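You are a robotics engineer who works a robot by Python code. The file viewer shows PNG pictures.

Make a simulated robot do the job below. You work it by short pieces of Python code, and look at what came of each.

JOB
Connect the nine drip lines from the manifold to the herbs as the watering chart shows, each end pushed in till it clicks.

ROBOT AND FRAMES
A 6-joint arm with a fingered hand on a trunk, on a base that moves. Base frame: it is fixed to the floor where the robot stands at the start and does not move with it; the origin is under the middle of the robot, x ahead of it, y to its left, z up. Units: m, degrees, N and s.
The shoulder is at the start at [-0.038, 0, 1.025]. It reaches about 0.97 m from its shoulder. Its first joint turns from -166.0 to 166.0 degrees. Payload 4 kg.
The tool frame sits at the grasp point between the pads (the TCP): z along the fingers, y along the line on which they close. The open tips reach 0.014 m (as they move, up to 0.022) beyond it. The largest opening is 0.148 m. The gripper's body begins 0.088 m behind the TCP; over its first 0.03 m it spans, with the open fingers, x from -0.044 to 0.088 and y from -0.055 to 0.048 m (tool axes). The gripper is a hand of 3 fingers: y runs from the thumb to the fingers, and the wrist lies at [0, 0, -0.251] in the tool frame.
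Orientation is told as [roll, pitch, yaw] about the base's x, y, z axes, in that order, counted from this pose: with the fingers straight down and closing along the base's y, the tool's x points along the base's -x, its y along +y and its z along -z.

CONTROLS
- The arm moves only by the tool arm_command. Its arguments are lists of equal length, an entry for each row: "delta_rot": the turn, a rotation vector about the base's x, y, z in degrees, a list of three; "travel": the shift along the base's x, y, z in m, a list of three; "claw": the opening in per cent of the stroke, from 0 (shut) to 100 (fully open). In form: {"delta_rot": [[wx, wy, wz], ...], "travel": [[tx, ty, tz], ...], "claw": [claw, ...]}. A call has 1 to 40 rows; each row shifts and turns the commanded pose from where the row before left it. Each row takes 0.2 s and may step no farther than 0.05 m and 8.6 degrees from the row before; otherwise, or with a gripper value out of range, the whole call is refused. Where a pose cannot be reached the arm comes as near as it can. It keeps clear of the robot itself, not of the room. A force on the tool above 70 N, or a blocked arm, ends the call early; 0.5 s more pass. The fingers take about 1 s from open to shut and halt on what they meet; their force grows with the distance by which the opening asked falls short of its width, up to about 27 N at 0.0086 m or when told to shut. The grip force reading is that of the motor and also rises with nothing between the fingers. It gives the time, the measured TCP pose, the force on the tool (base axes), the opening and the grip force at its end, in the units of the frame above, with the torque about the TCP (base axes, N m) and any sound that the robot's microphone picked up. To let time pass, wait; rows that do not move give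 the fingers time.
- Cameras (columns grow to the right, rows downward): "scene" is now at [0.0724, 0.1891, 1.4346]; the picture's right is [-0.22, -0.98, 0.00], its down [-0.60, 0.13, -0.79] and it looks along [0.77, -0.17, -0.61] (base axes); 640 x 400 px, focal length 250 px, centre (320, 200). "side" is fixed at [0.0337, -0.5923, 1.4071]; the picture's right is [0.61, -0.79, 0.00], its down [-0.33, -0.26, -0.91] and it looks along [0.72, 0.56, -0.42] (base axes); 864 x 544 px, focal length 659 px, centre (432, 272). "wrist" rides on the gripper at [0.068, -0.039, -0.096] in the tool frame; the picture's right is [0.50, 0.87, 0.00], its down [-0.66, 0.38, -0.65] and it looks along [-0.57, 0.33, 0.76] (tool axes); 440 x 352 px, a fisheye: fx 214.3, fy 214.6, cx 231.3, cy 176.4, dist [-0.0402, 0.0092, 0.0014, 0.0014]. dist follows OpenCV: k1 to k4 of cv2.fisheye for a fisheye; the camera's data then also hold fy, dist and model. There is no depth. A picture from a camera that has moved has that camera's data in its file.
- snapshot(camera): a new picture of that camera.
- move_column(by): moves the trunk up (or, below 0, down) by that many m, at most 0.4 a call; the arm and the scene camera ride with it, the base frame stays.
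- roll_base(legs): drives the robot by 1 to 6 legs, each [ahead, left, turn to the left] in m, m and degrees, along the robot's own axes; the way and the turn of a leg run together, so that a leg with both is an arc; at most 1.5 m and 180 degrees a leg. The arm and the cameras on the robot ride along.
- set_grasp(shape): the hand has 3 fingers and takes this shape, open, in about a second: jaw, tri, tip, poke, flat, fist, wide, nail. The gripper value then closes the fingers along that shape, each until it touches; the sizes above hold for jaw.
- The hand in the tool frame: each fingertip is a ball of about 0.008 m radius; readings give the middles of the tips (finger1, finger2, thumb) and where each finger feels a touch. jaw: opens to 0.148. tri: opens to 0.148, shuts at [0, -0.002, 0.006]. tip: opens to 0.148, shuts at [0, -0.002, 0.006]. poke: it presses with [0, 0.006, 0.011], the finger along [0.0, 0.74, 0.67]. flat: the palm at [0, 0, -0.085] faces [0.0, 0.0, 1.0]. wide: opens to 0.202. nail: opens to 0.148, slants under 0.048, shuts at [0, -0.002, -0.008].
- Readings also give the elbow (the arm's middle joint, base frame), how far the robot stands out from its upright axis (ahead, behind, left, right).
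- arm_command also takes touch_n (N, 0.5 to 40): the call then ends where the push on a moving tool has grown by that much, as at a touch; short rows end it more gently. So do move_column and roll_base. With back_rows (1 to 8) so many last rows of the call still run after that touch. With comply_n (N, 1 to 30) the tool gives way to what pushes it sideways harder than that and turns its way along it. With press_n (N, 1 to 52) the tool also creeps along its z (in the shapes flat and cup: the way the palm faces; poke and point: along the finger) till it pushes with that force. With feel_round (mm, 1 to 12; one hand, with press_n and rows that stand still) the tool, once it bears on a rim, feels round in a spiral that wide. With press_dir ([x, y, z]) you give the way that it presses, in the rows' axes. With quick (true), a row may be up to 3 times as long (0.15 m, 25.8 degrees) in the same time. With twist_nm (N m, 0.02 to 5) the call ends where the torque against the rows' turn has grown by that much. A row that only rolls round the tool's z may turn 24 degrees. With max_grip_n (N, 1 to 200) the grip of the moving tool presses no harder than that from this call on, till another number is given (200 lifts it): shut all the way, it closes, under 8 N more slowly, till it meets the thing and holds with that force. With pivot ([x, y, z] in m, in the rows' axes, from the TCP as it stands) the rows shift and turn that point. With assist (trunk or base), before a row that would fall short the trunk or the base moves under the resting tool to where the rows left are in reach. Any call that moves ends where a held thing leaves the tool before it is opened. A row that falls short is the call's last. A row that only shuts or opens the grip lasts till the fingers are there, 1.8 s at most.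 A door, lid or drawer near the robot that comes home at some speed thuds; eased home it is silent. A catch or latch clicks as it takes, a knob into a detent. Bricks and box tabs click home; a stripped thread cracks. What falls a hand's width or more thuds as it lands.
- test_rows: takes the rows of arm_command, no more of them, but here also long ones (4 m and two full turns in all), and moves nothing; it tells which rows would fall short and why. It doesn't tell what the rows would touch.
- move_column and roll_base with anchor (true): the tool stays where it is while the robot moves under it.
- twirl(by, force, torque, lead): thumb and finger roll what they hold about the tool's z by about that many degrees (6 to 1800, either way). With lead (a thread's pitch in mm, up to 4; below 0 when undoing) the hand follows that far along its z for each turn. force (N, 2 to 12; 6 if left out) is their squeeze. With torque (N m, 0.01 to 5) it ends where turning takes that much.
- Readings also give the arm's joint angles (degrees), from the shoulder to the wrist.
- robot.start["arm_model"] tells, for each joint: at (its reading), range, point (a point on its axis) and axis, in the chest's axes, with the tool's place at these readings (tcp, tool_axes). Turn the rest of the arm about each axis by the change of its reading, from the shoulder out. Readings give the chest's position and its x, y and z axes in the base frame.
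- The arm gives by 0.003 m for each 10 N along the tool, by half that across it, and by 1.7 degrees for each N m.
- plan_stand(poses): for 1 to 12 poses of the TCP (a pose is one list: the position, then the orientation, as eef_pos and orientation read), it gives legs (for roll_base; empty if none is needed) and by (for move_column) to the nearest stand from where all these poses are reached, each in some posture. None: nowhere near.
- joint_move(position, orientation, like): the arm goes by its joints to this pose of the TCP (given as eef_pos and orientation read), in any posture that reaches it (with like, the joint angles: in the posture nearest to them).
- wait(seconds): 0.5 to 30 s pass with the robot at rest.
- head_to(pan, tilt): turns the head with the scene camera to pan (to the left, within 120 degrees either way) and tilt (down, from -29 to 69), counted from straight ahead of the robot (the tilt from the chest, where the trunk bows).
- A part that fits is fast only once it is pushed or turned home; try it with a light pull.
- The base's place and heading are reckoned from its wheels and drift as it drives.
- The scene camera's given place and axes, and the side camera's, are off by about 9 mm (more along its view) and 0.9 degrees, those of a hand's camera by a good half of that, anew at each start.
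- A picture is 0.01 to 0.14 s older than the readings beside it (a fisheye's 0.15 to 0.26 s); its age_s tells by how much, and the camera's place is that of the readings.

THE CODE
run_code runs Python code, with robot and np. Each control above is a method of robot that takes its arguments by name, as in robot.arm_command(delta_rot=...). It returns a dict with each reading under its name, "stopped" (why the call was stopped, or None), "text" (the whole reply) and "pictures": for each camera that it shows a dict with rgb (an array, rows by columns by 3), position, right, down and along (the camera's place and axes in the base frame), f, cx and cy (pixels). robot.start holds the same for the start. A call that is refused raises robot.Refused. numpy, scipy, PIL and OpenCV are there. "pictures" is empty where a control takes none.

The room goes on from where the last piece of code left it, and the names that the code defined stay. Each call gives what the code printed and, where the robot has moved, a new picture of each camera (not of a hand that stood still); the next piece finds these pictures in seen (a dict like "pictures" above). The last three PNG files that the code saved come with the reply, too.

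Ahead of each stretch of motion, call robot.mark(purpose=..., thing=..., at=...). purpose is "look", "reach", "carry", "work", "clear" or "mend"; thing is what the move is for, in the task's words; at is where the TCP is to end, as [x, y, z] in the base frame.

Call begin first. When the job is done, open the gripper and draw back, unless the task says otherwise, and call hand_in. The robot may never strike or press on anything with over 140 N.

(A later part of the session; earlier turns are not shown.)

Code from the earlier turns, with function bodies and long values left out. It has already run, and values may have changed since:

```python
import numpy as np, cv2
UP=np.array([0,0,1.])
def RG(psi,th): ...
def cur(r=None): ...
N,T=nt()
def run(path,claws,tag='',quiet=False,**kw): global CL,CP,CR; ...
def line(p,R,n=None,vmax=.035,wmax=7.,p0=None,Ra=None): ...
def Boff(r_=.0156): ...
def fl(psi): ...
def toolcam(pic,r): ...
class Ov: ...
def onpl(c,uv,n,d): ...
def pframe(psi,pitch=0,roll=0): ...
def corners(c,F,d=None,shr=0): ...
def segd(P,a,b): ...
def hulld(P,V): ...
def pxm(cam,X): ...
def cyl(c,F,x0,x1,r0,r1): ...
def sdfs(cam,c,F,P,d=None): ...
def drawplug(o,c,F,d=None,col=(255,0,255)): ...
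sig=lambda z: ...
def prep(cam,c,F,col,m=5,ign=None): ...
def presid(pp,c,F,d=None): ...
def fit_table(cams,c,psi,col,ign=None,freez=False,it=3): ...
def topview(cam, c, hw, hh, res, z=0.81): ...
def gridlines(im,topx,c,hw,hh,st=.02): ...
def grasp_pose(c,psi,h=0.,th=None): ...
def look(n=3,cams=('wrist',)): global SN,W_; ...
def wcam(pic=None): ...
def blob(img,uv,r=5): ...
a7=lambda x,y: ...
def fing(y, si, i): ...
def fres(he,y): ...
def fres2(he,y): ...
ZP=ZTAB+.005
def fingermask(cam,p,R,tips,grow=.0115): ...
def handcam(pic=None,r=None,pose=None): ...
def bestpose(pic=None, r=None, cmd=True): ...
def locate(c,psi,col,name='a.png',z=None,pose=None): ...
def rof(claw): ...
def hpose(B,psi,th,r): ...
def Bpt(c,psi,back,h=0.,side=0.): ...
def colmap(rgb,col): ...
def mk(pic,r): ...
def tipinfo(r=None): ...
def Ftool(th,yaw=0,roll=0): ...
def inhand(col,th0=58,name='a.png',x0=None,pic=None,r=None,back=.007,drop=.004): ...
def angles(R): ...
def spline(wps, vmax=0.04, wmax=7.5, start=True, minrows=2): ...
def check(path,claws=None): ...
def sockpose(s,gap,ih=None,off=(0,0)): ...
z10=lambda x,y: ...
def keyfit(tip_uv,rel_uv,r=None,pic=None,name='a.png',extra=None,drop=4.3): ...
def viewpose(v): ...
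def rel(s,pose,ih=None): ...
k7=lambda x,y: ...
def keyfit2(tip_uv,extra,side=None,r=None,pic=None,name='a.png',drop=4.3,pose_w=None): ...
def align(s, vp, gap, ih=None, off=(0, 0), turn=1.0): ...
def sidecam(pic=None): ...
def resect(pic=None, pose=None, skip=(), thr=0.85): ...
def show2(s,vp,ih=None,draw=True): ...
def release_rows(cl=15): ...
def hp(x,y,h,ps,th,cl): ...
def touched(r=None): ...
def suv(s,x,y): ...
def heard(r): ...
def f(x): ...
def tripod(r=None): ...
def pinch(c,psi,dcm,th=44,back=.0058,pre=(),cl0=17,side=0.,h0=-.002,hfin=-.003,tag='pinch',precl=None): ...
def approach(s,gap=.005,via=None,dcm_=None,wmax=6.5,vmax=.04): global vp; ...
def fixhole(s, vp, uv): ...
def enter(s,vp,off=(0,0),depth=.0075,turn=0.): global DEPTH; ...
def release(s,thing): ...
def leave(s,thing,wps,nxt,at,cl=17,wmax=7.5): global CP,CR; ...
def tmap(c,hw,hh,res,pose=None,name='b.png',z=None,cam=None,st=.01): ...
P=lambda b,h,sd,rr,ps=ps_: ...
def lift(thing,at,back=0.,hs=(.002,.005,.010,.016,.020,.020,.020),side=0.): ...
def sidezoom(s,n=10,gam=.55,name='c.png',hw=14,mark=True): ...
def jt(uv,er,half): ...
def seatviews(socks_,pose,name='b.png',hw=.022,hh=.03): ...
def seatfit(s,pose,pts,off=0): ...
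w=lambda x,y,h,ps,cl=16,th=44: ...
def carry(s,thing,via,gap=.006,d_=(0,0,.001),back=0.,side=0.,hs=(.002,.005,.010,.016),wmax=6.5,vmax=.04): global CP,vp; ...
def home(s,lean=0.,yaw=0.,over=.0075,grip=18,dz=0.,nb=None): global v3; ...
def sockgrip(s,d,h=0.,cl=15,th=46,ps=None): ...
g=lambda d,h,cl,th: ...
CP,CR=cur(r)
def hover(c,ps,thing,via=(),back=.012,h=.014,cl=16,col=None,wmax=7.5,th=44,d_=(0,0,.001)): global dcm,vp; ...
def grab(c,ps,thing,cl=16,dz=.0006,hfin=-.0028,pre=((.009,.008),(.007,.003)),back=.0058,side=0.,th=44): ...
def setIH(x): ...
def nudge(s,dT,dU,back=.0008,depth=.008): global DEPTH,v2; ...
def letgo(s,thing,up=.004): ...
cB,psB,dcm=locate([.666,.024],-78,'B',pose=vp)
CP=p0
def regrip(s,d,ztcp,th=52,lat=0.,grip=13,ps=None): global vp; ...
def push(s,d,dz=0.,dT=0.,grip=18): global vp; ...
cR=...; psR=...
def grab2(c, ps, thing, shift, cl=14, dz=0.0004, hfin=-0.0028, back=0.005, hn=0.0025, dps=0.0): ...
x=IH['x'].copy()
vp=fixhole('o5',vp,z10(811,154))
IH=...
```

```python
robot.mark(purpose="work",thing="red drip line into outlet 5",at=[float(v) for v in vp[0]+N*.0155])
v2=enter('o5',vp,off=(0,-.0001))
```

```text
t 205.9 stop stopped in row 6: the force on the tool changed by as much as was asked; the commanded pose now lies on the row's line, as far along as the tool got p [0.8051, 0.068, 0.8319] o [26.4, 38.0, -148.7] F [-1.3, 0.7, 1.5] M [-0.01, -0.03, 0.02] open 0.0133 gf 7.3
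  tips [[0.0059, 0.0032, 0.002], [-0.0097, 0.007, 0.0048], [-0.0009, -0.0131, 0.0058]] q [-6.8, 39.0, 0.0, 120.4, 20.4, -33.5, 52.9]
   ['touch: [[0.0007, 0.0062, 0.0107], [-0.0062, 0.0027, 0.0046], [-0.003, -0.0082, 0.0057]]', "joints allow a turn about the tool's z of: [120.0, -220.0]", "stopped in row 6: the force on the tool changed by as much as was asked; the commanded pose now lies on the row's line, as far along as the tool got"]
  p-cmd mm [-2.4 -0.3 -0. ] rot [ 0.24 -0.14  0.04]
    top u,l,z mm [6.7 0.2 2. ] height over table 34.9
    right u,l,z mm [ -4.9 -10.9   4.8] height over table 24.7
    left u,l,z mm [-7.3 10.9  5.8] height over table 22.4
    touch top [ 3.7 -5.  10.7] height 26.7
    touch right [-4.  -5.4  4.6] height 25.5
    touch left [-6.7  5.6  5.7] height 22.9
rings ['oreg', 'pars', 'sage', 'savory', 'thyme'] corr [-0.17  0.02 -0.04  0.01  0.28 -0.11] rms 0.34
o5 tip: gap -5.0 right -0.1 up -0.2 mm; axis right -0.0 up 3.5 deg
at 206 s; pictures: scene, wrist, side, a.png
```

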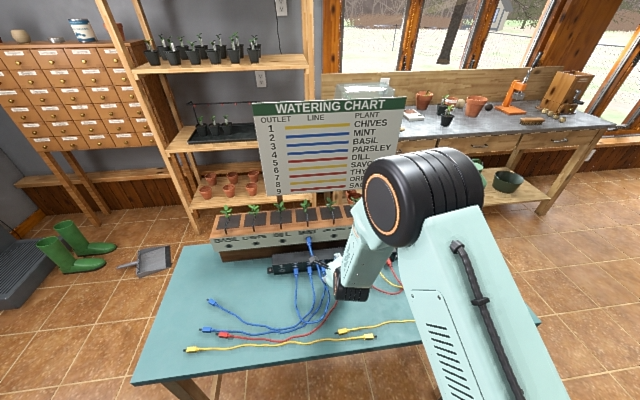

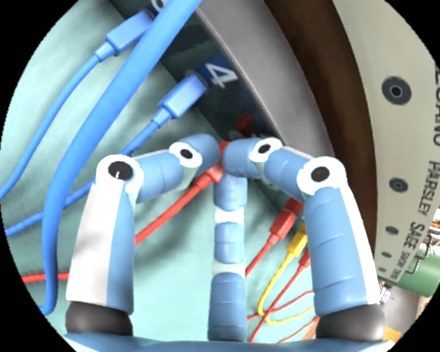

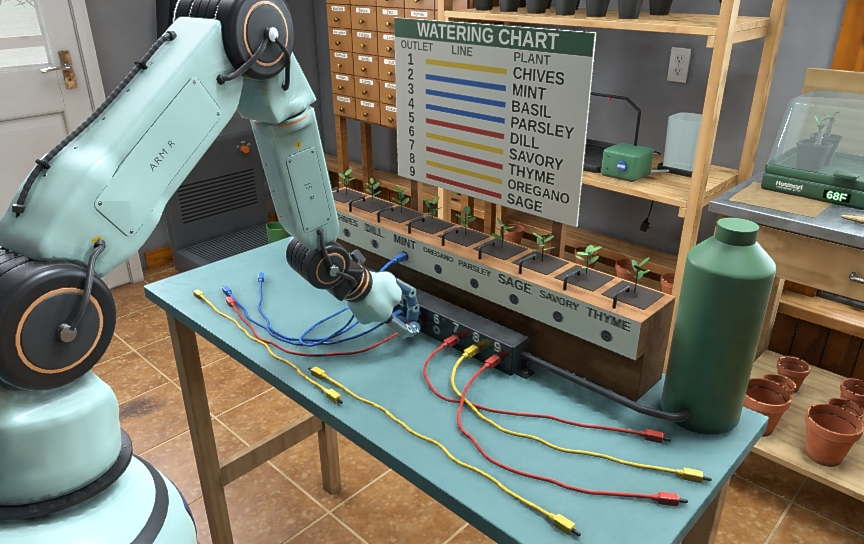

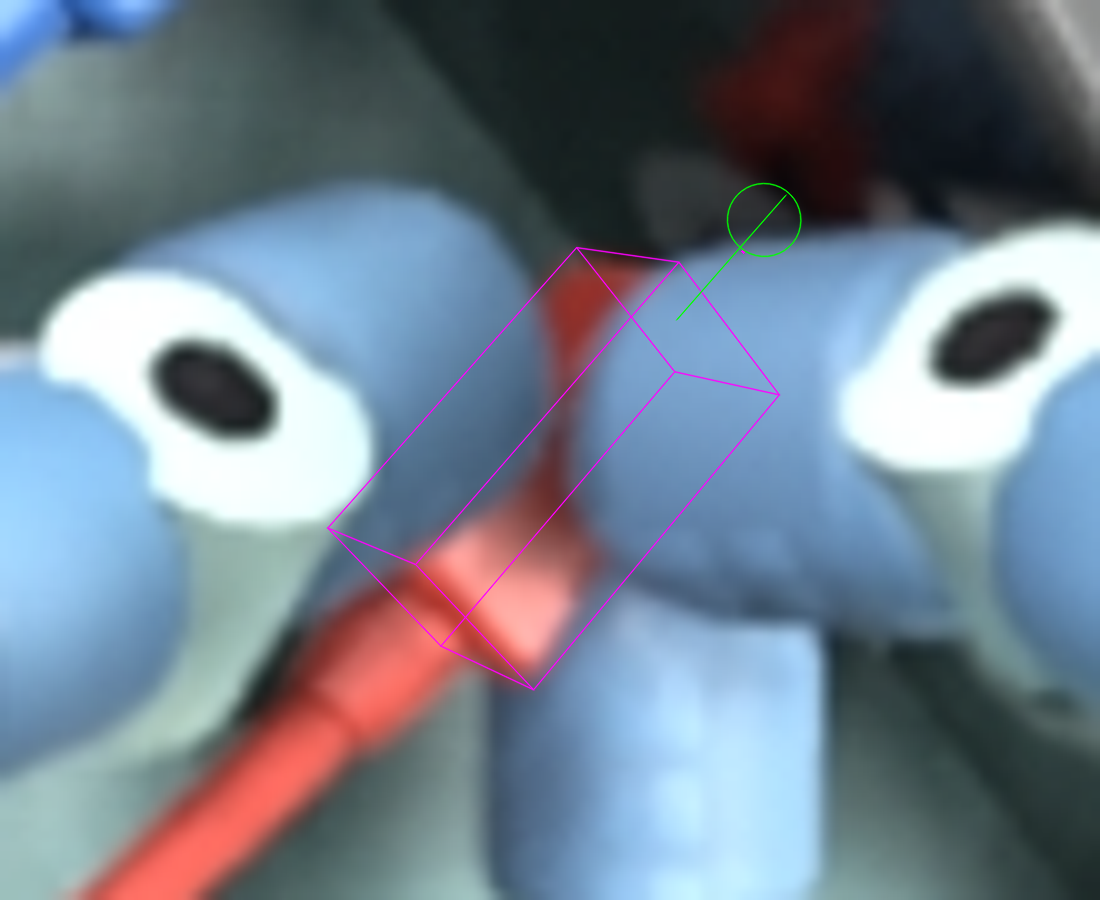

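```python
h=home('o5',lean=2.5,yaw=0,dz=.0034,grip=17,over=.007,nb=['o4'])
```

```text
t 207.6 stop None p [0.8134, 0.0682, 0.8344] o [28.4, 39.5, -147.5] F [-10.6, 0.7, 3.2] M [-0.05, -0.01, 0.01] open 0.0134 gf 17.0
  tips [[0.0034, 0.0018, 0.0002], [-0.0104, 0.0076, 0.0032], [-0.0005, -0.0119, 0.005]] q [-6.9, 39.7, 0.0, 119.7, 20.4, -35.7, 52.8]
   ['touch: [[-0.002, 0.0035, 0.0073], [-0.0074, 0.0024, 0.0039], [-0.0026, -0.0072, 0.0051]]', "joints allow a turn about the tool's z of: [120.0, -220.0]", 'heard: snap']
  p-cmd mm [-4.3  1.4 -0.1] rot [-0.3   0.39 -0.06]
    top u,l,z mm [3.8 0.1 0.2] height over table 36.8
    right u,l,z mm [ -5.2 -11.8   3.2] height over table 28.1
    left u,l,z mm [-6.4 10.1  5. ] height over table 26.0
    touch top [ 0.  -4.   7.3] height 29.2
    touch right [-5.2 -5.8  3.9] height 27.6
    touch left [-5.9  4.9  5.1] height 26.3
HEARD snap
rings ['oreg', 'pars', 'sage'] corr [-0.19 -0.03 -0.11 -1.26  0.09  0.03] rms 0.68
o5 tip: gap -12.4 right -0.1 up 3.5 mm; axis right -0.0 up 5.6 deg
at 208 s; pictures: scene, wrist, side, b.png
```

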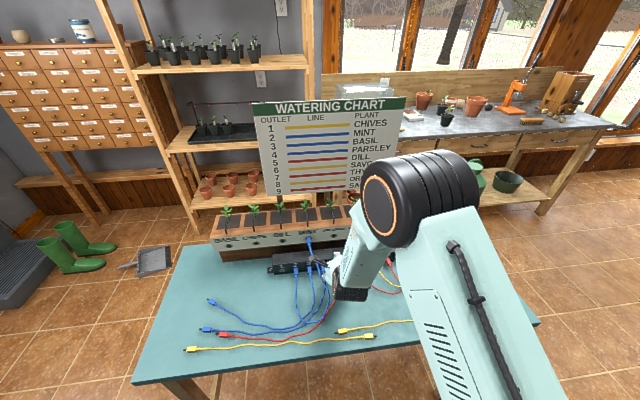

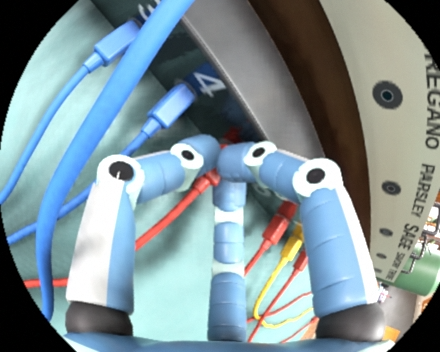

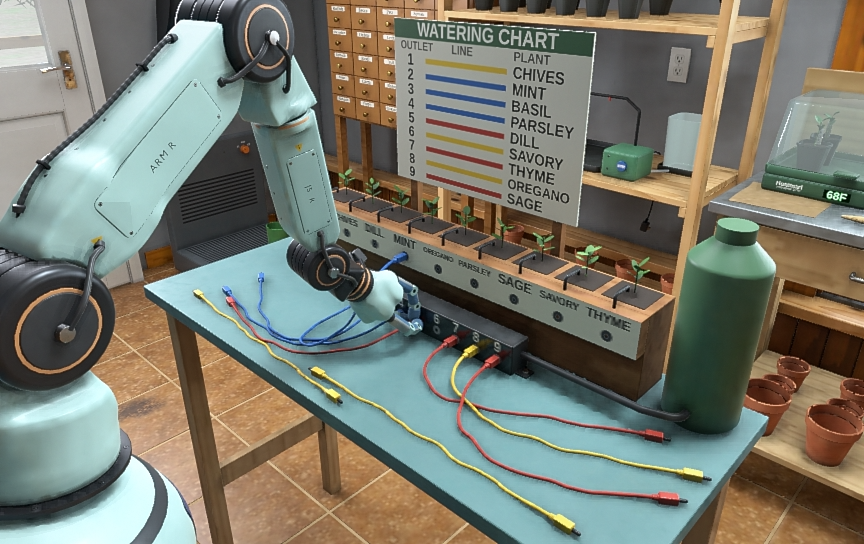

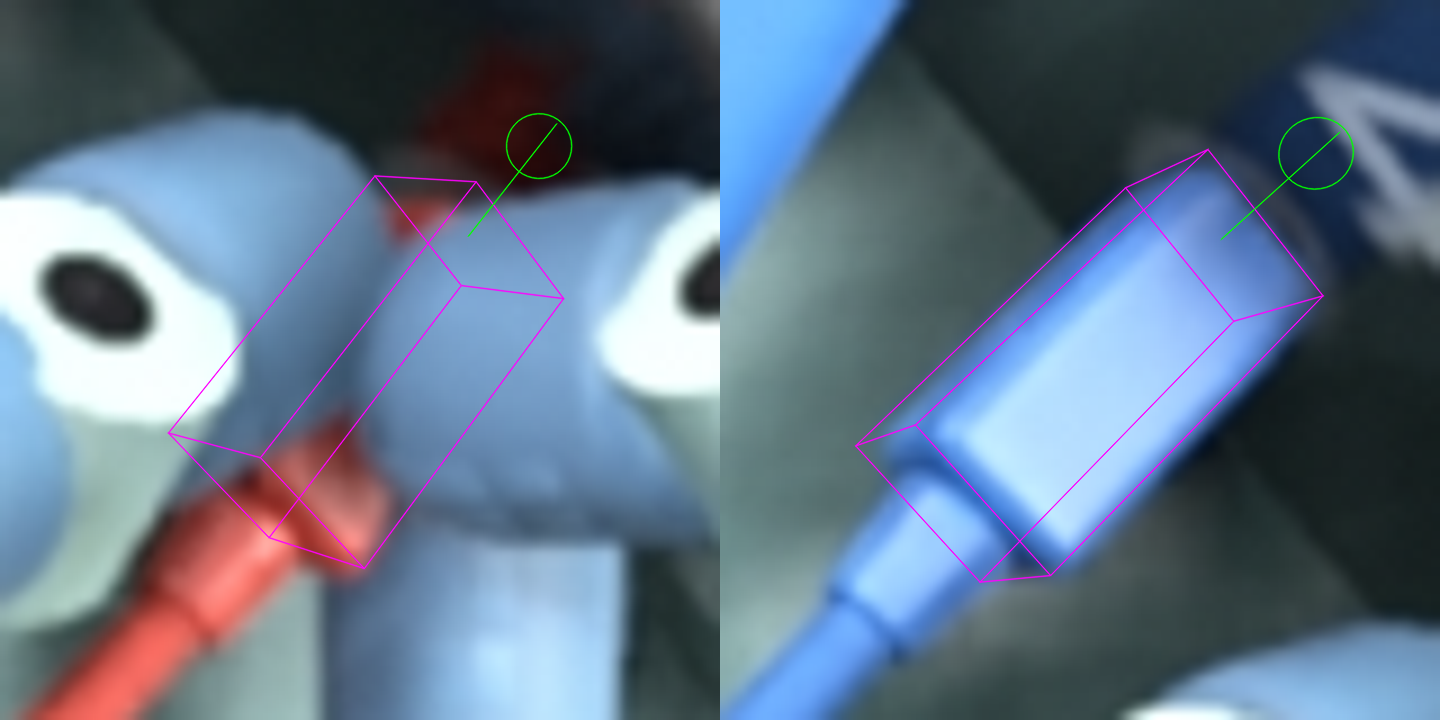

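```python
def press(s,d=.0022,dz=.0003,grip=19):
    global vp
    p0=CP.copy(); path=[(p0+(N*d+UP*dz)*k,CR) for k in (.5,1.)]
    r=run(path,[0]*len(path),'home',max_grip_n=grip); tipinfo(); print('HEARD',heard(r))
    look(3,('wrist',)); vp=resect(); seatviews([s],vp)
press('o5')
```

```text
t 208.1 stop None p [0.8138, 0.069, 0.8366] o [28.4, 39.6, -147.5] F [-15.6, 0.8, 4.2] M [-0.03, -0.14, -0.05] open 0.0129 gf 19.1
  tips [[0.002, 0.0008, -0.0003], [-0.0104, 0.0076, 0.0032], [-0.0005, -0.0119, 0.005]] q [-6.9, 39.7, 0.0, 119.5, 20.4, -35.6, 52.7]
   ['touch: [[-0.0035, 0.0022, 0.0076], [-0.0085, 0.0029, 0.0037], [-0.0019, -0.0068, 0.0048]]', "joints allow a turn about the tool's z of: [120.0, -220.0]"]
  p-cmd mm [-6.1  2.4  1.8] rot [-0.24  0.31 -0.06]
    top u,l,z mm [ 2.1  0.3 -0.3] height over table 38.1
    right u,l,z mm [ -5.2 -11.8   3.2] height over table 30.3
    left u,l,z mm [-6.4 10.1  5. ] height over table 28.2
    touch top [-1.9 -3.7  7.6] height 29.7
    touch right [-5.9 -6.8  3.7] height 29.4
    touch left [-5.   4.9  4.8] height 29.3
HEARD False
rings ['oreg', 'pars', 'sage', 'savory'] corr [-0.21  0.03 -0.02 -0.62 -0.24 -1.18] rms 0.63
at 208 s; pictures: scene, wrist, side, b.png
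```

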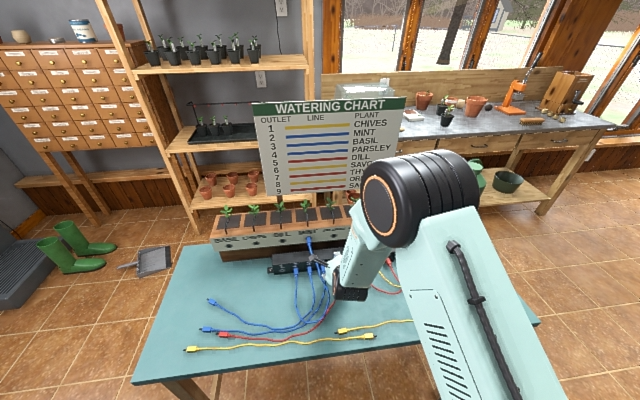

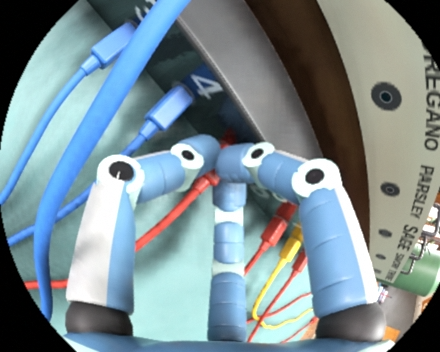

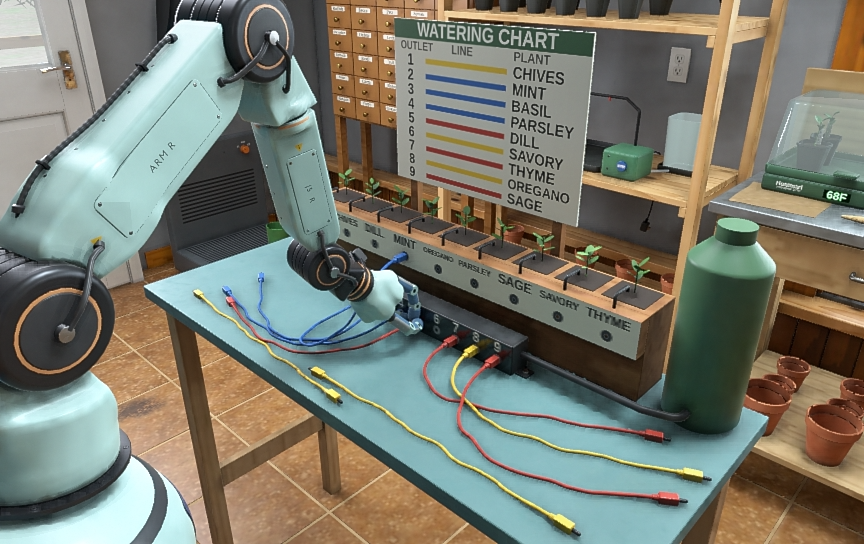

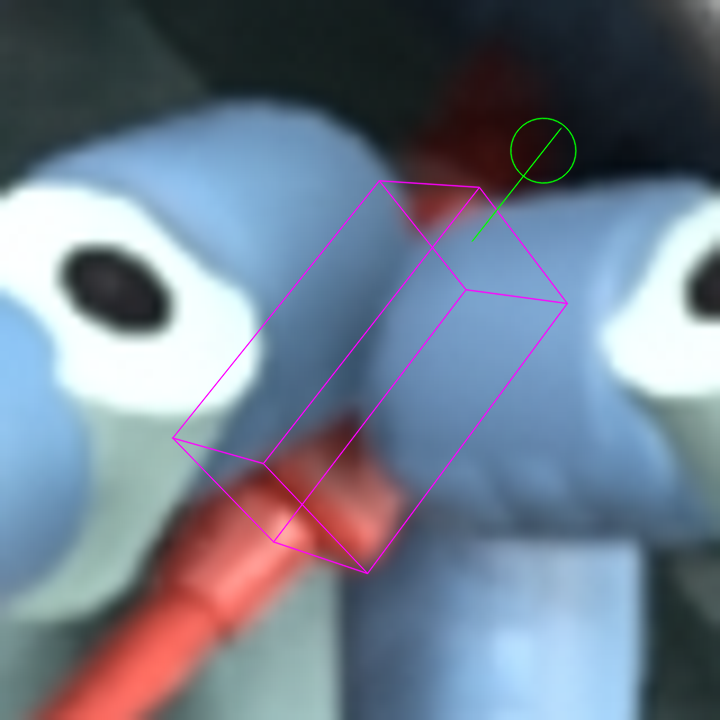

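```python
look(8,('side',))
tmap((.68,.25),.30,.13,.00034,cam=sidecam(),name='b.png',st=.02)
```

```text
at 208 s; pictures: b.png
```

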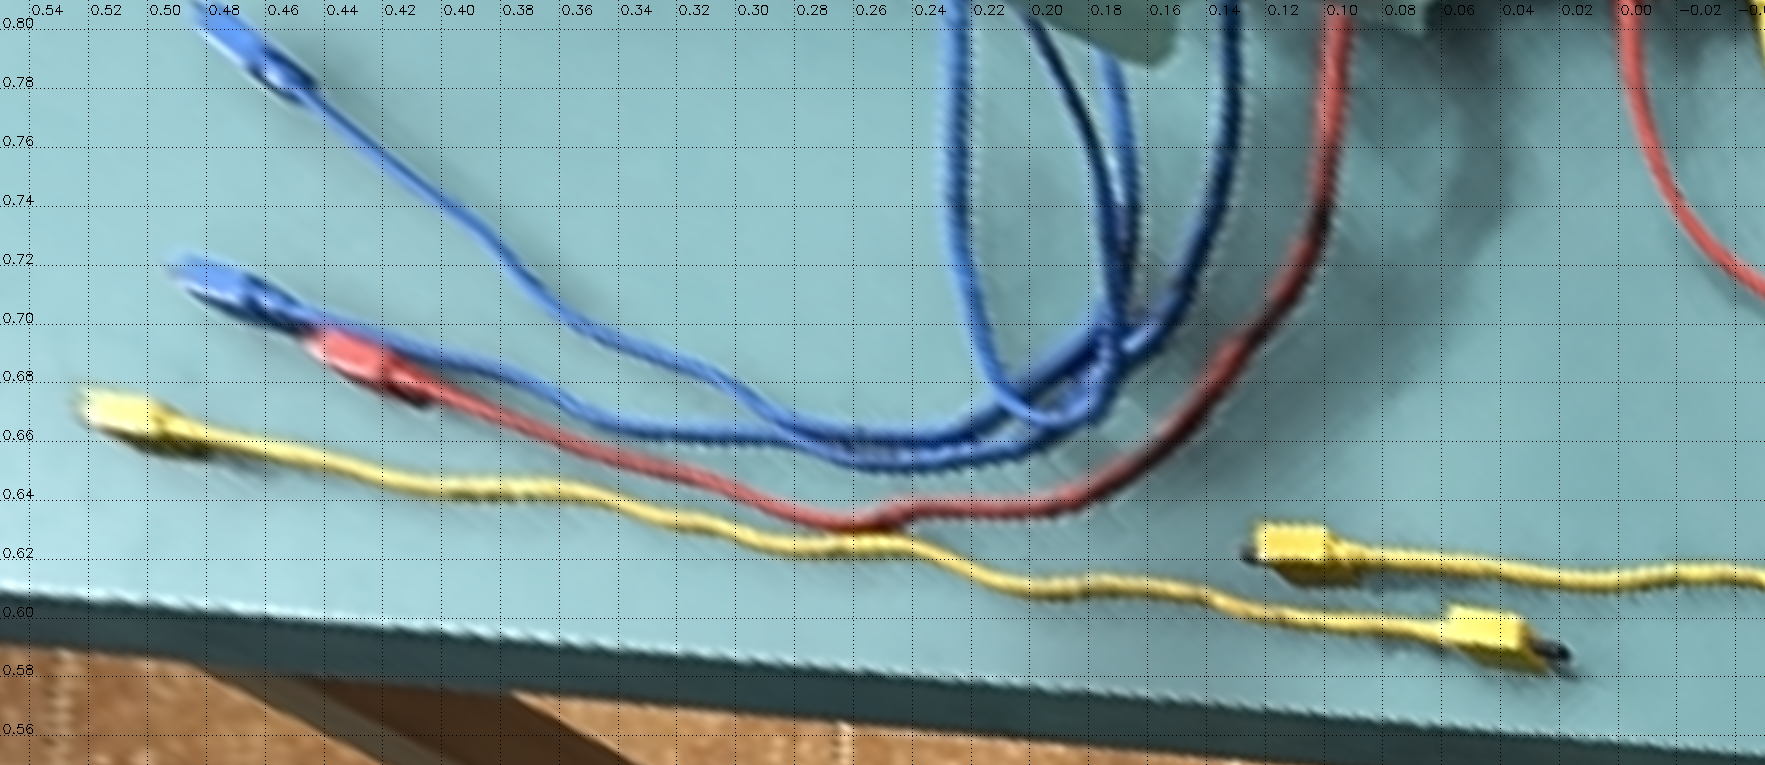

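```python
letgo('o5',"red drip line")
cY,psY=hover(np.array([.6195,.104,ZP]),88,"yellow drip line end",via=[(CP+T*.012-N*.03+UP*.018,5,46),(np.array([.68,.06,.875]),50,44)],col='Y',cl=14,back=.010)
```

```text
released None [-0.4, 0.5, 0.7] False
16 rows: every row is in reach
fingertips at the last pose, as now bent (base frame): [[0.62, 0.107, 0.841], [0.636, 0.095, 0.826], [0.605, 0.096, 0.825]]
  qmin [  -6.   29.    0.  121. -115.  -51.   55.] qmax [ 20.  38.   0. 133.  15. -36.  78.] max step [ 3.  2.  0.  3. 13.  2.  4.]
t 213.1 stop None p [0.6202, 0.0977, 0.835] o [26.1, 36.7, -53.0] F [-0.8, 0.2, -0.5] M [0.0, 0.0, -0.01] open 0.0195 gf 0.0
  tips [[0.0158, 0.0084, 0.0056], [-0.0161, 0.0087, 0.0054], [0.0005, -0.0172, 0.0059]] q [16.5, 38.0, 0.0, 121.3, -114.1, -50.3, 75.0]
   ['mean force: [-0.48, 0.15, -0.1]', "joints allow a turn about the tool's z of: [90.0, -240.0]"]
  p-cmd mm [ 1.   1.3 -0.6] rot [-0.07 -0.38  0.05]
rings ['basil', 'chives', 'dill', 'o6'] corr [-0.08 -0.05  0.06  0.24  0.43  0.48] rms 0.35
plug [0.6207 0.1047 0.8053] 93.5 err 0.202 cmd-pose mm [-0.7 -1.3 -0.6]
at 213 s; pictures: scene, wrist, side, a.png, b.png
```

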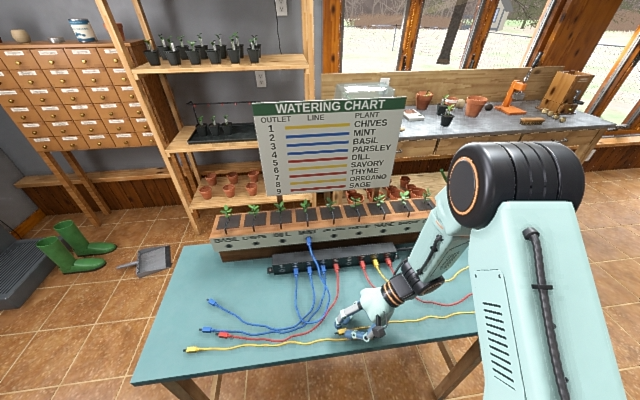

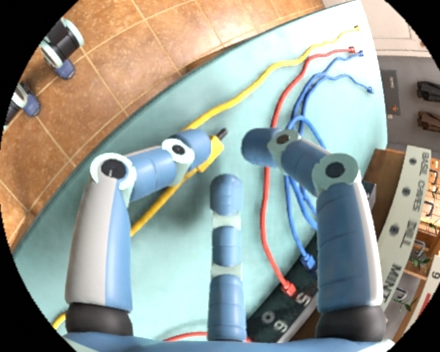

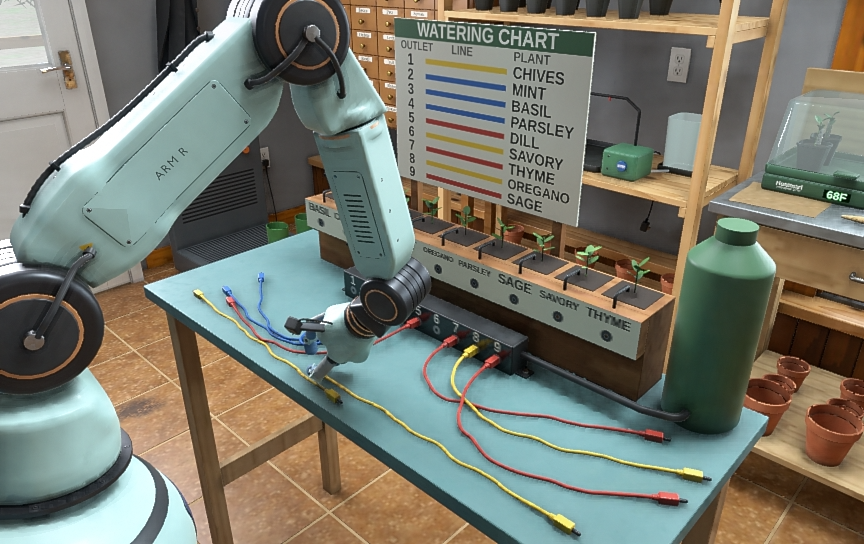

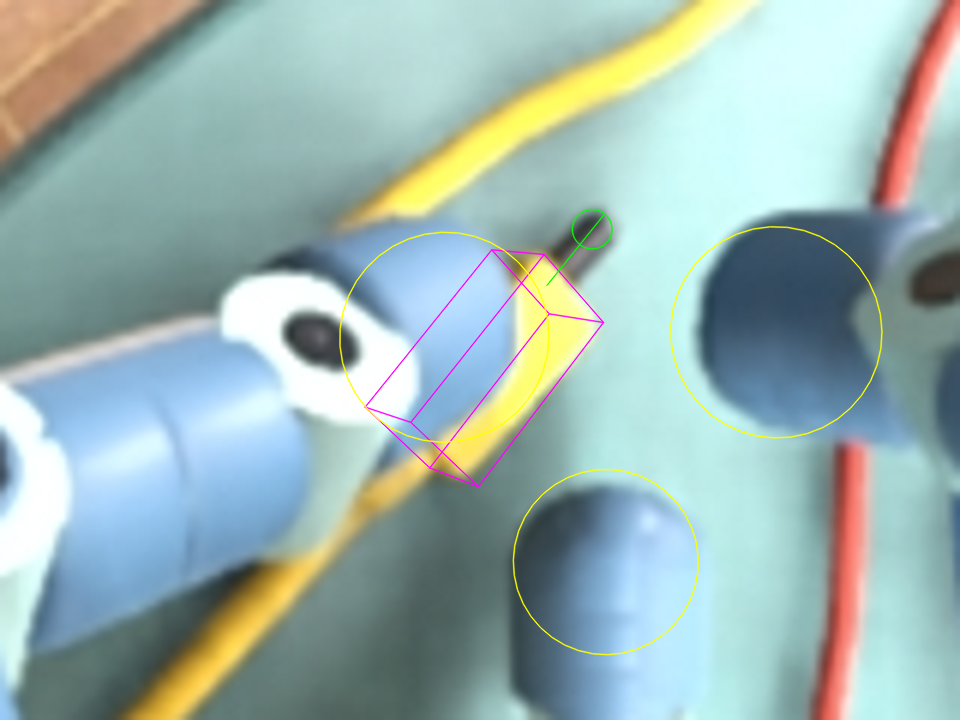

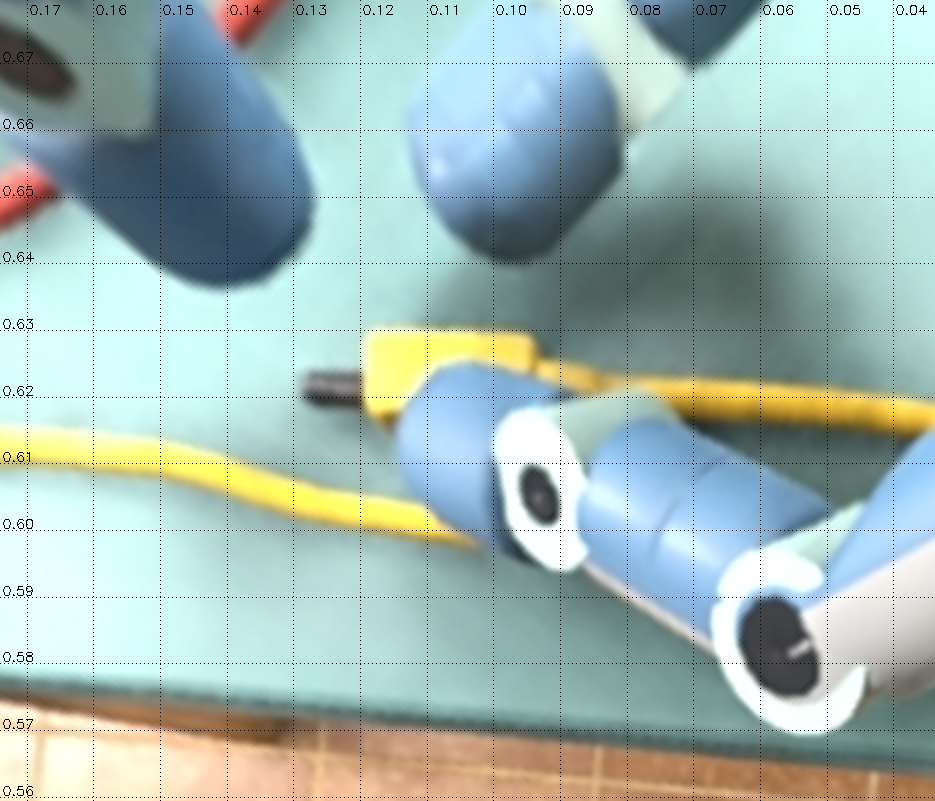

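```python
ok=grab2(cY,92,"yellow drip line end",-.008,dps=-3,dz=.0010,back=.0055,hn=.003)
```

```text
t 216.4 stop None p [0.6288, 0.1016, 0.8163] o [25.9, 36.8, -52.1] F [-0.6, 0.1, 2.5] M [0.01, 0.02, 0.02] open 0.0141 gf 2.7
  tips [[0.0071, 0.0037, 0.0033], [-0.0116, 0.008, 0.0049], [0.0002, -0.0124, 0.0049]] q [15.6, 41.3, 0.0, 118.4, -114.0, -50.1, 74.7]
   ['mean force: [-0.79, -0.1, 2.16]', 'touch: [-, [-0.0091, 0.0028, 0.0053], [-0.0035, -0.0099, 0.0076]]', "joints allow a turn about the tool's z of: [90.0, -240.0]"]
  p-cmd mm [ 0.9  1.8 -1.2] rot [-0.08 -0.19  0.07]
    top u,l,z mm [8.  0.3 3.3] height over table 19.2
    right u,l,z mm [ -6.  -12.7   4.9] height over table 8.3
    left u,l,z mm [-6.  10.8  4.9] height over table 8.3
    touch right [-6.5 -7.   5.3] height 7.7
    touch left [-8.   6.8  7.6] height 5.0
gf 4.6 F [0.5, 0.3, 0.3] open 0.0146
    top u,l,z mm [ 7.4 -0.   2. ] height over table 19.8
    right u,l,z mm [ -6.  -12.7   4.9] height over table 8.4
    left u,l,z mm [-6.9 10.9  4.9] height over table 7.8
    touch right [-6.4 -6.5  5.1] height 8.0
    touch left [-6.7  6.   6.9] height 6.5
True
at 217 s; pictures: scene, wrist, side, a.png
```

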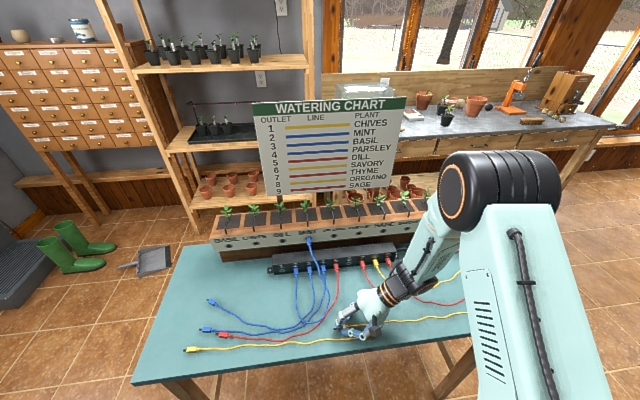

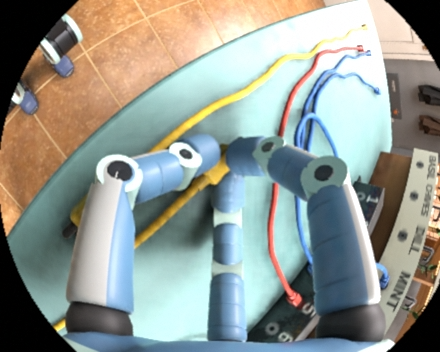

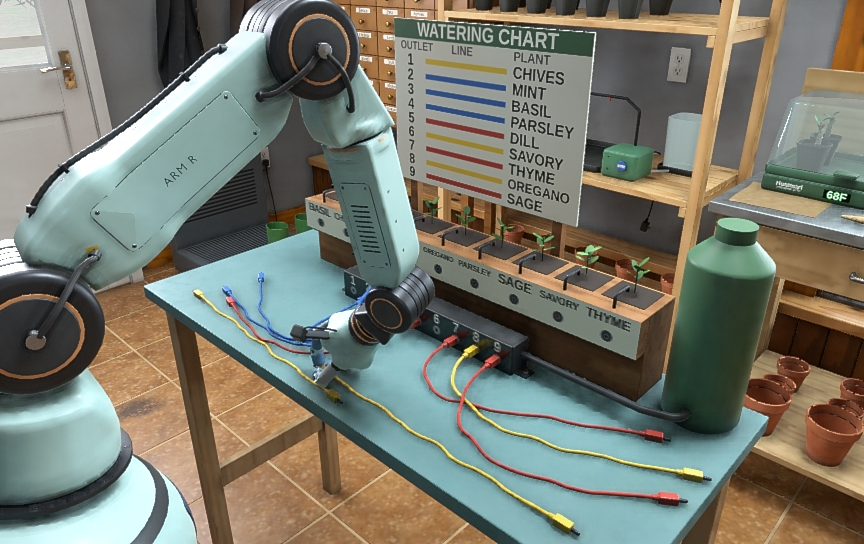

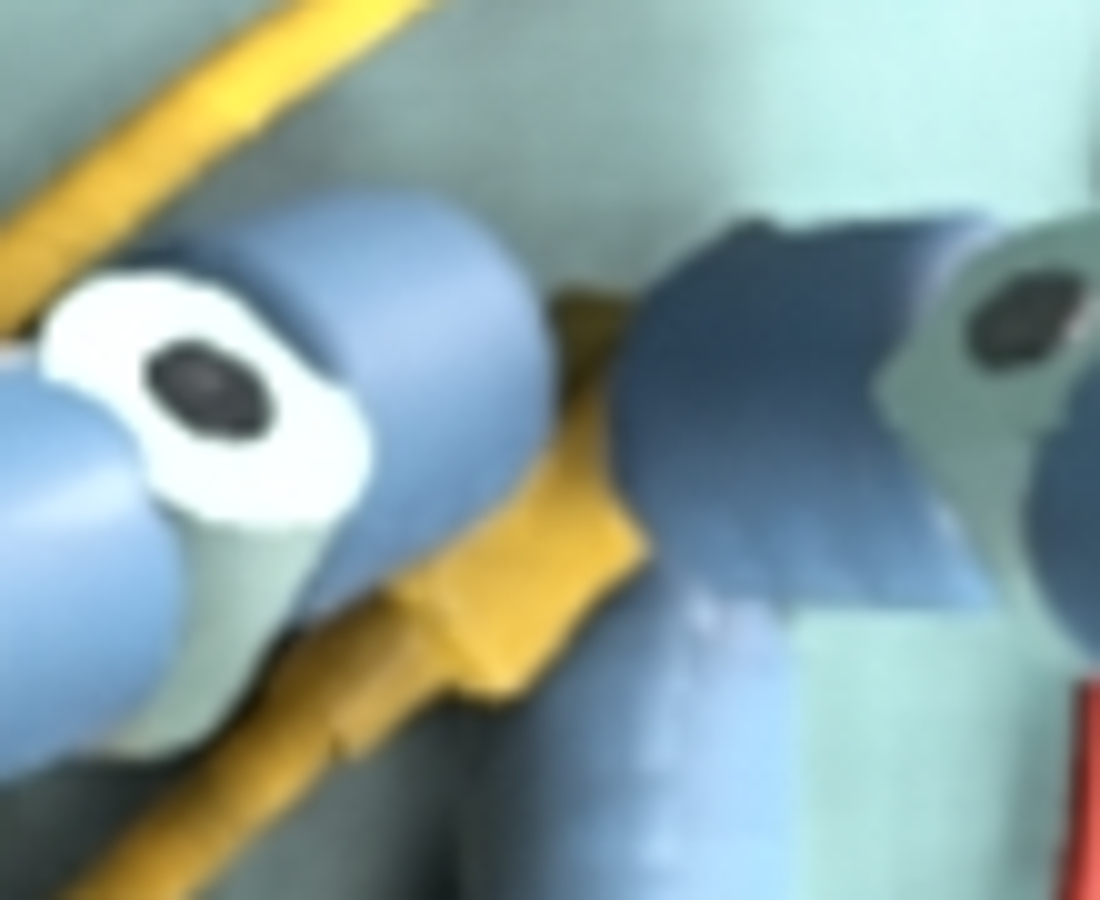

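```python
robot.mark(purpose="mend",thing="yellow drip line end",at=[float(v) for v in cur()[0]+UP*.001])
ps0=angles(CR)[0]; f_,l_=fl(ps0); q=CP-f_*.0027+UP*.0012; Rq=RG(ps0-3,44)
r=run([(CP+UP*.001,CR),(q+UP*.001,Rq),(q+UP*.0005,Rq),(q,Rq),(q,Rq),(q,Rq),(q,Rq)],[10,13,11,5,0,0,0],'pinch',max_grip_n=8); tipinfo()
r=run([(CP+UP*.0003,CR)]*2,[0,0],'pinch',max_grip_n=10); tipinfo()
look(3,('wrist',)); Ov(handcam(),(165,115,275,205),10).save('a.png')
```

```text
t 219.3 stop None p [0.6302, 0.0997, 0.8189] o [26.1, 36.8, -55.3] F [-0.5, -0.2, 0.5] M [-0.01, 0.02, 0.01] open 0.014 gf 8.3
  tips [[0.0033, 0.0018, 0.0009], [-0.0115, 0.0087, 0.0037], [-0.0005, -0.0129, 0.0049]] q [16.2, 40.7, 0.0, 120.1, -110.8, -49.3, 73.6]
   ['mean force: [0.21, 0.06, 0.03]', 'touch: [[-0.0007, 0.0045, 0.0098], [-0.0083, 0.0032, 0.005], [-0.0025, -0.009, 0.0057]]', "joints allow a turn about the tool's z of: [100.0, -240.0]"]
  p-cmd mm [ 2.4  2.6 -0.3] rot [-0.   -0.32 -0.25]
    top u,l,z mm [3.8 0.1 0.9] height over table 20.6
    right u,l,z mm [ -5.6 -13.3   3.7] height over table 12.1
    left u,l,z mm [-6.9 10.9  4.9] height over table 10.2
    touch top [ 1.6 -4.2  9.8] height 12.7
    touch right [-5.6 -6.9  5. ] height 11.2
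    touch left [-6.7  6.5  5.7] height 9.8
t 220.1 stop None p [0.6302, 0.0997, 0.8189] o [26.1, 36.8, -55.3] F [0.1, 1.0, 0.8] M [0.02, 0.02, -0.04] open 0.0128 gf 9.2
  tips [[0.0031, 0.002, 0.0013], [-0.0113, 0.0078, 0.0051], [-0.0008, -0.012, 0.0047]] q [16.2, 40.7, 0.0, 120.1, -110.8, -49.3, 73.6]
   ['touch: [[-0.0032, 0.0037, 0.0084], [-0.0083, 0.0032, 0.0047], [-0.0033, -0.0074, 0.005]]', "joints allow a turn about the tool's z of: [100.0, -240.0]"]
  p-cmd mm [ 2.4  2.6 -0.6] rot [-0.   -0.32 -0.25]
    top u,l,z mm [ 3.7 -0.2  1.3] height over table 20.2
    right u,l,z mm [ -5.9 -12.4   5.1] height over table 10.9
    left u,l,z mm [-6.7 10.   4.7] height over table 10.5
    touch top [-0.9 -4.8  8.4] height 11.9
    touch right [-5.6 -6.9  4.7] height 11.4
    touch left [-6.6  4.8  5. ] height 10.4
at 220 s; pictures: scene, wrist, side, a.png
```

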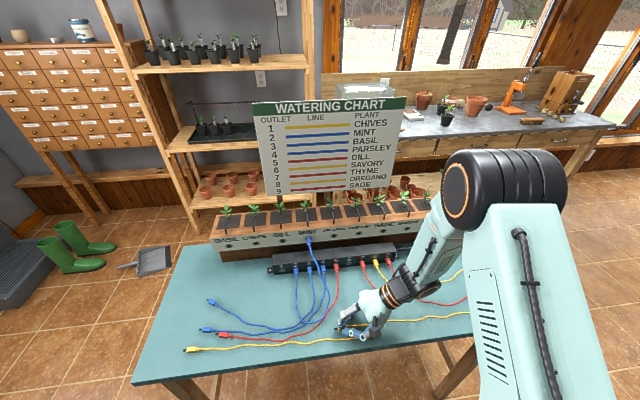

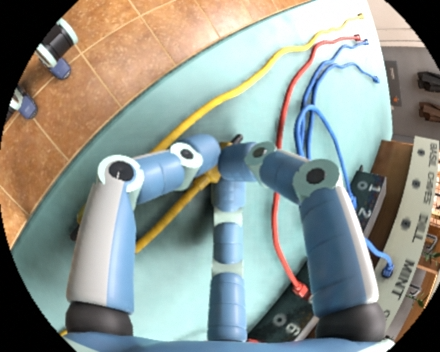

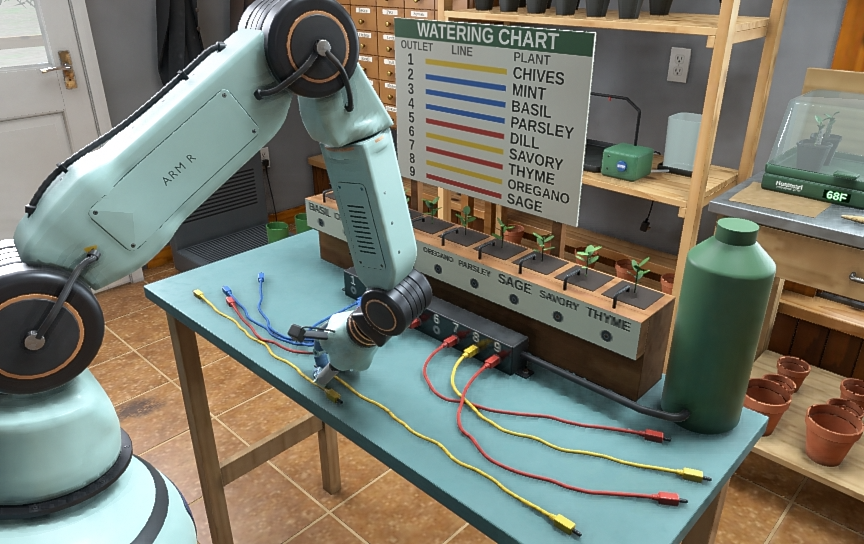

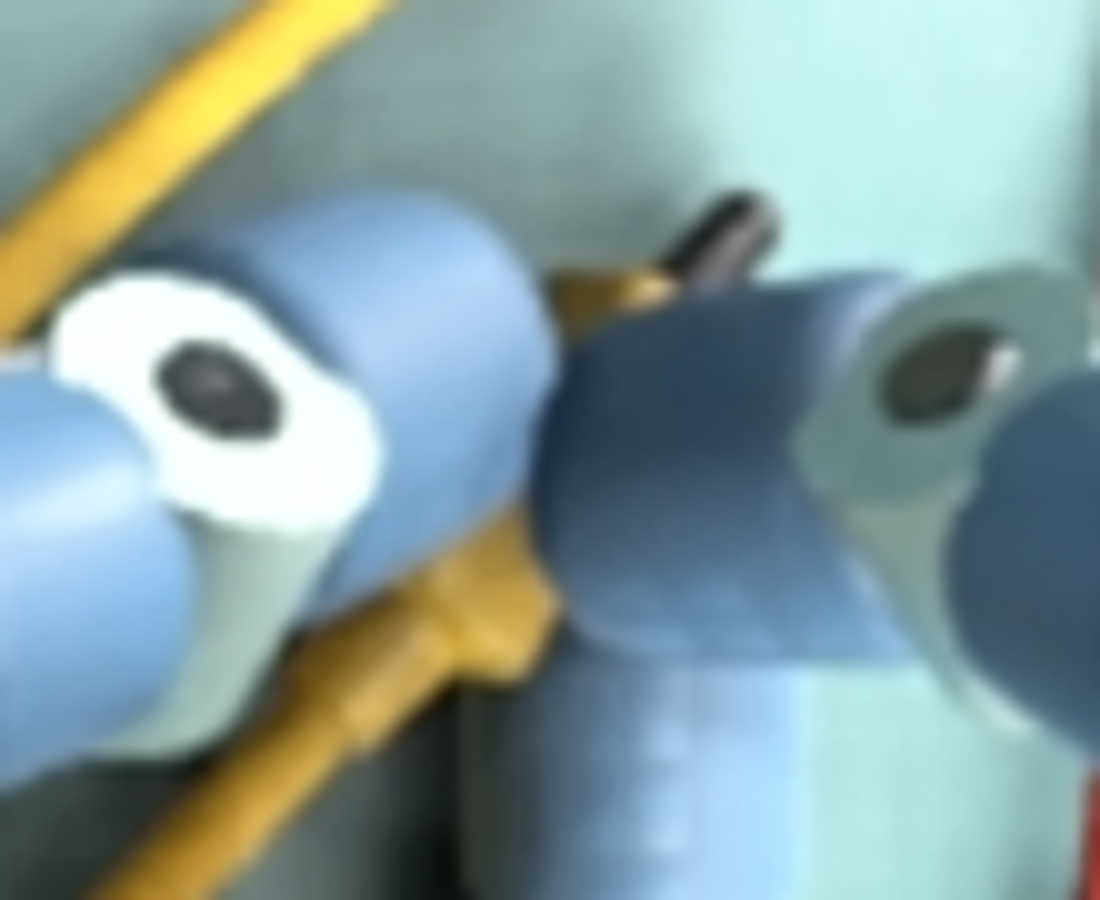

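```python
IH=keyfit2(z10(742,226),[((1,1,1),z10(650,282)),((1,1,-1),z10(556,280)),((-1,-1,1),z10(510,672)),((-1,1,1),z10(420,582))],name='c.png',drop=5)
x=IH['x'].copy(); IH=setIH([45,x[1]*.6,0,x[3]+.5,-1,-5.3])
carry('o6',"yellow drip line to outlet 6",lambda pg,ps,th:[(np.array([.675,.09,.85]),68,44),(np.array([.728,.058,.852]),32,th),(np.array([.762,.03,.843]),ps+5,th)],d_=(-.0005,-.0005,.001))
```

```text
in hand: th,yaw,roll,fwd,left,up [43.2  3.1 -0.1  5.1 -0.7 -5.4] sd [1.5 1.2 3.6 0.4 0.4 0.8] res [-0.3  0.2  0.4  0.3  0.4 -0.9  0.7  1.1 -0.7 -0.8 -0.3  0.6 -0.  -0.3  0.  -0.3] tip u,l,z [10.5 -0.4 28. ]
22 rows: every row is in reach
fingertips at the last pose, as now bent (base frame): [[0.794, 0.027, 0.837], [0.789, 0.015, 0.827], [0.792, 0.038, 0.827]]
  qmin [  -1.   33.    0.  120. -113.  -50.   57.] qmax [ 17.  40.   0. 132.  10. -35.  80.] max step [ 2.  2.  0.  3. 10.  2.  2.]
t 225.1 stop None p [0.7905, 0.0266, 0.8348] o [26.8, 37.5, -148.0] F [0.0, -0.2, -0.2] M [0.02, -0.02, 0.0] open 0.0131 gf 10.1
  tips [[0.0014, 0.0004, 0.0], [-0.0116, 0.0069, 0.0057], [0.0002, -0.0122, 0.0053]] q [-1.0, 37.5, 0.0, 123.7, 11.2, -34.6, 56.6]
   ['mean force: [0.33, 0.08, 0.01]', 'touch: [[-0.0002, -0.0035, 0.0058], [-0.0092, 0.0022, 0.0051], [-0.0029, -0.0083, 0.0053]]', "joints allow a turn about the tool's z of: [110.0, -230.0]"]
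  p-cmd mm [ 0.3  1.4 -0.2] rot [-0.3   0.12 -0.14]
    top u,l,z mm [1.4 0.4 0. ] height over table 35.5
    right u,l,z mm [ -6.6 -11.8   5.7] height over table 25.9
    left u,l,z mm [-5.9 10.7  5.3] height over table 26.5
    touch top [-1.9  2.9  5.8] height 29.0
    touch right [-6.9 -6.5  5.1] height 26.1
    touch left [-6.7  5.7  5.3] height 26.0
rings ['pars', 'sage', 'savory', 'thyme'] corr [-0.1   0.03 -0.   -0.07  0.45 -0.62] rms 0.39
o6 tip: gap 6.2 right -1.1 up 0.1 mm; axis right 0.2 up -0.1 deg
wrist origin (185, 95) x10; side origin (np.int64(406), np.int64(309)) x20 from column 900
at 225 s; pictures: scene, wrist, side, b.png, a.png, c.png
```

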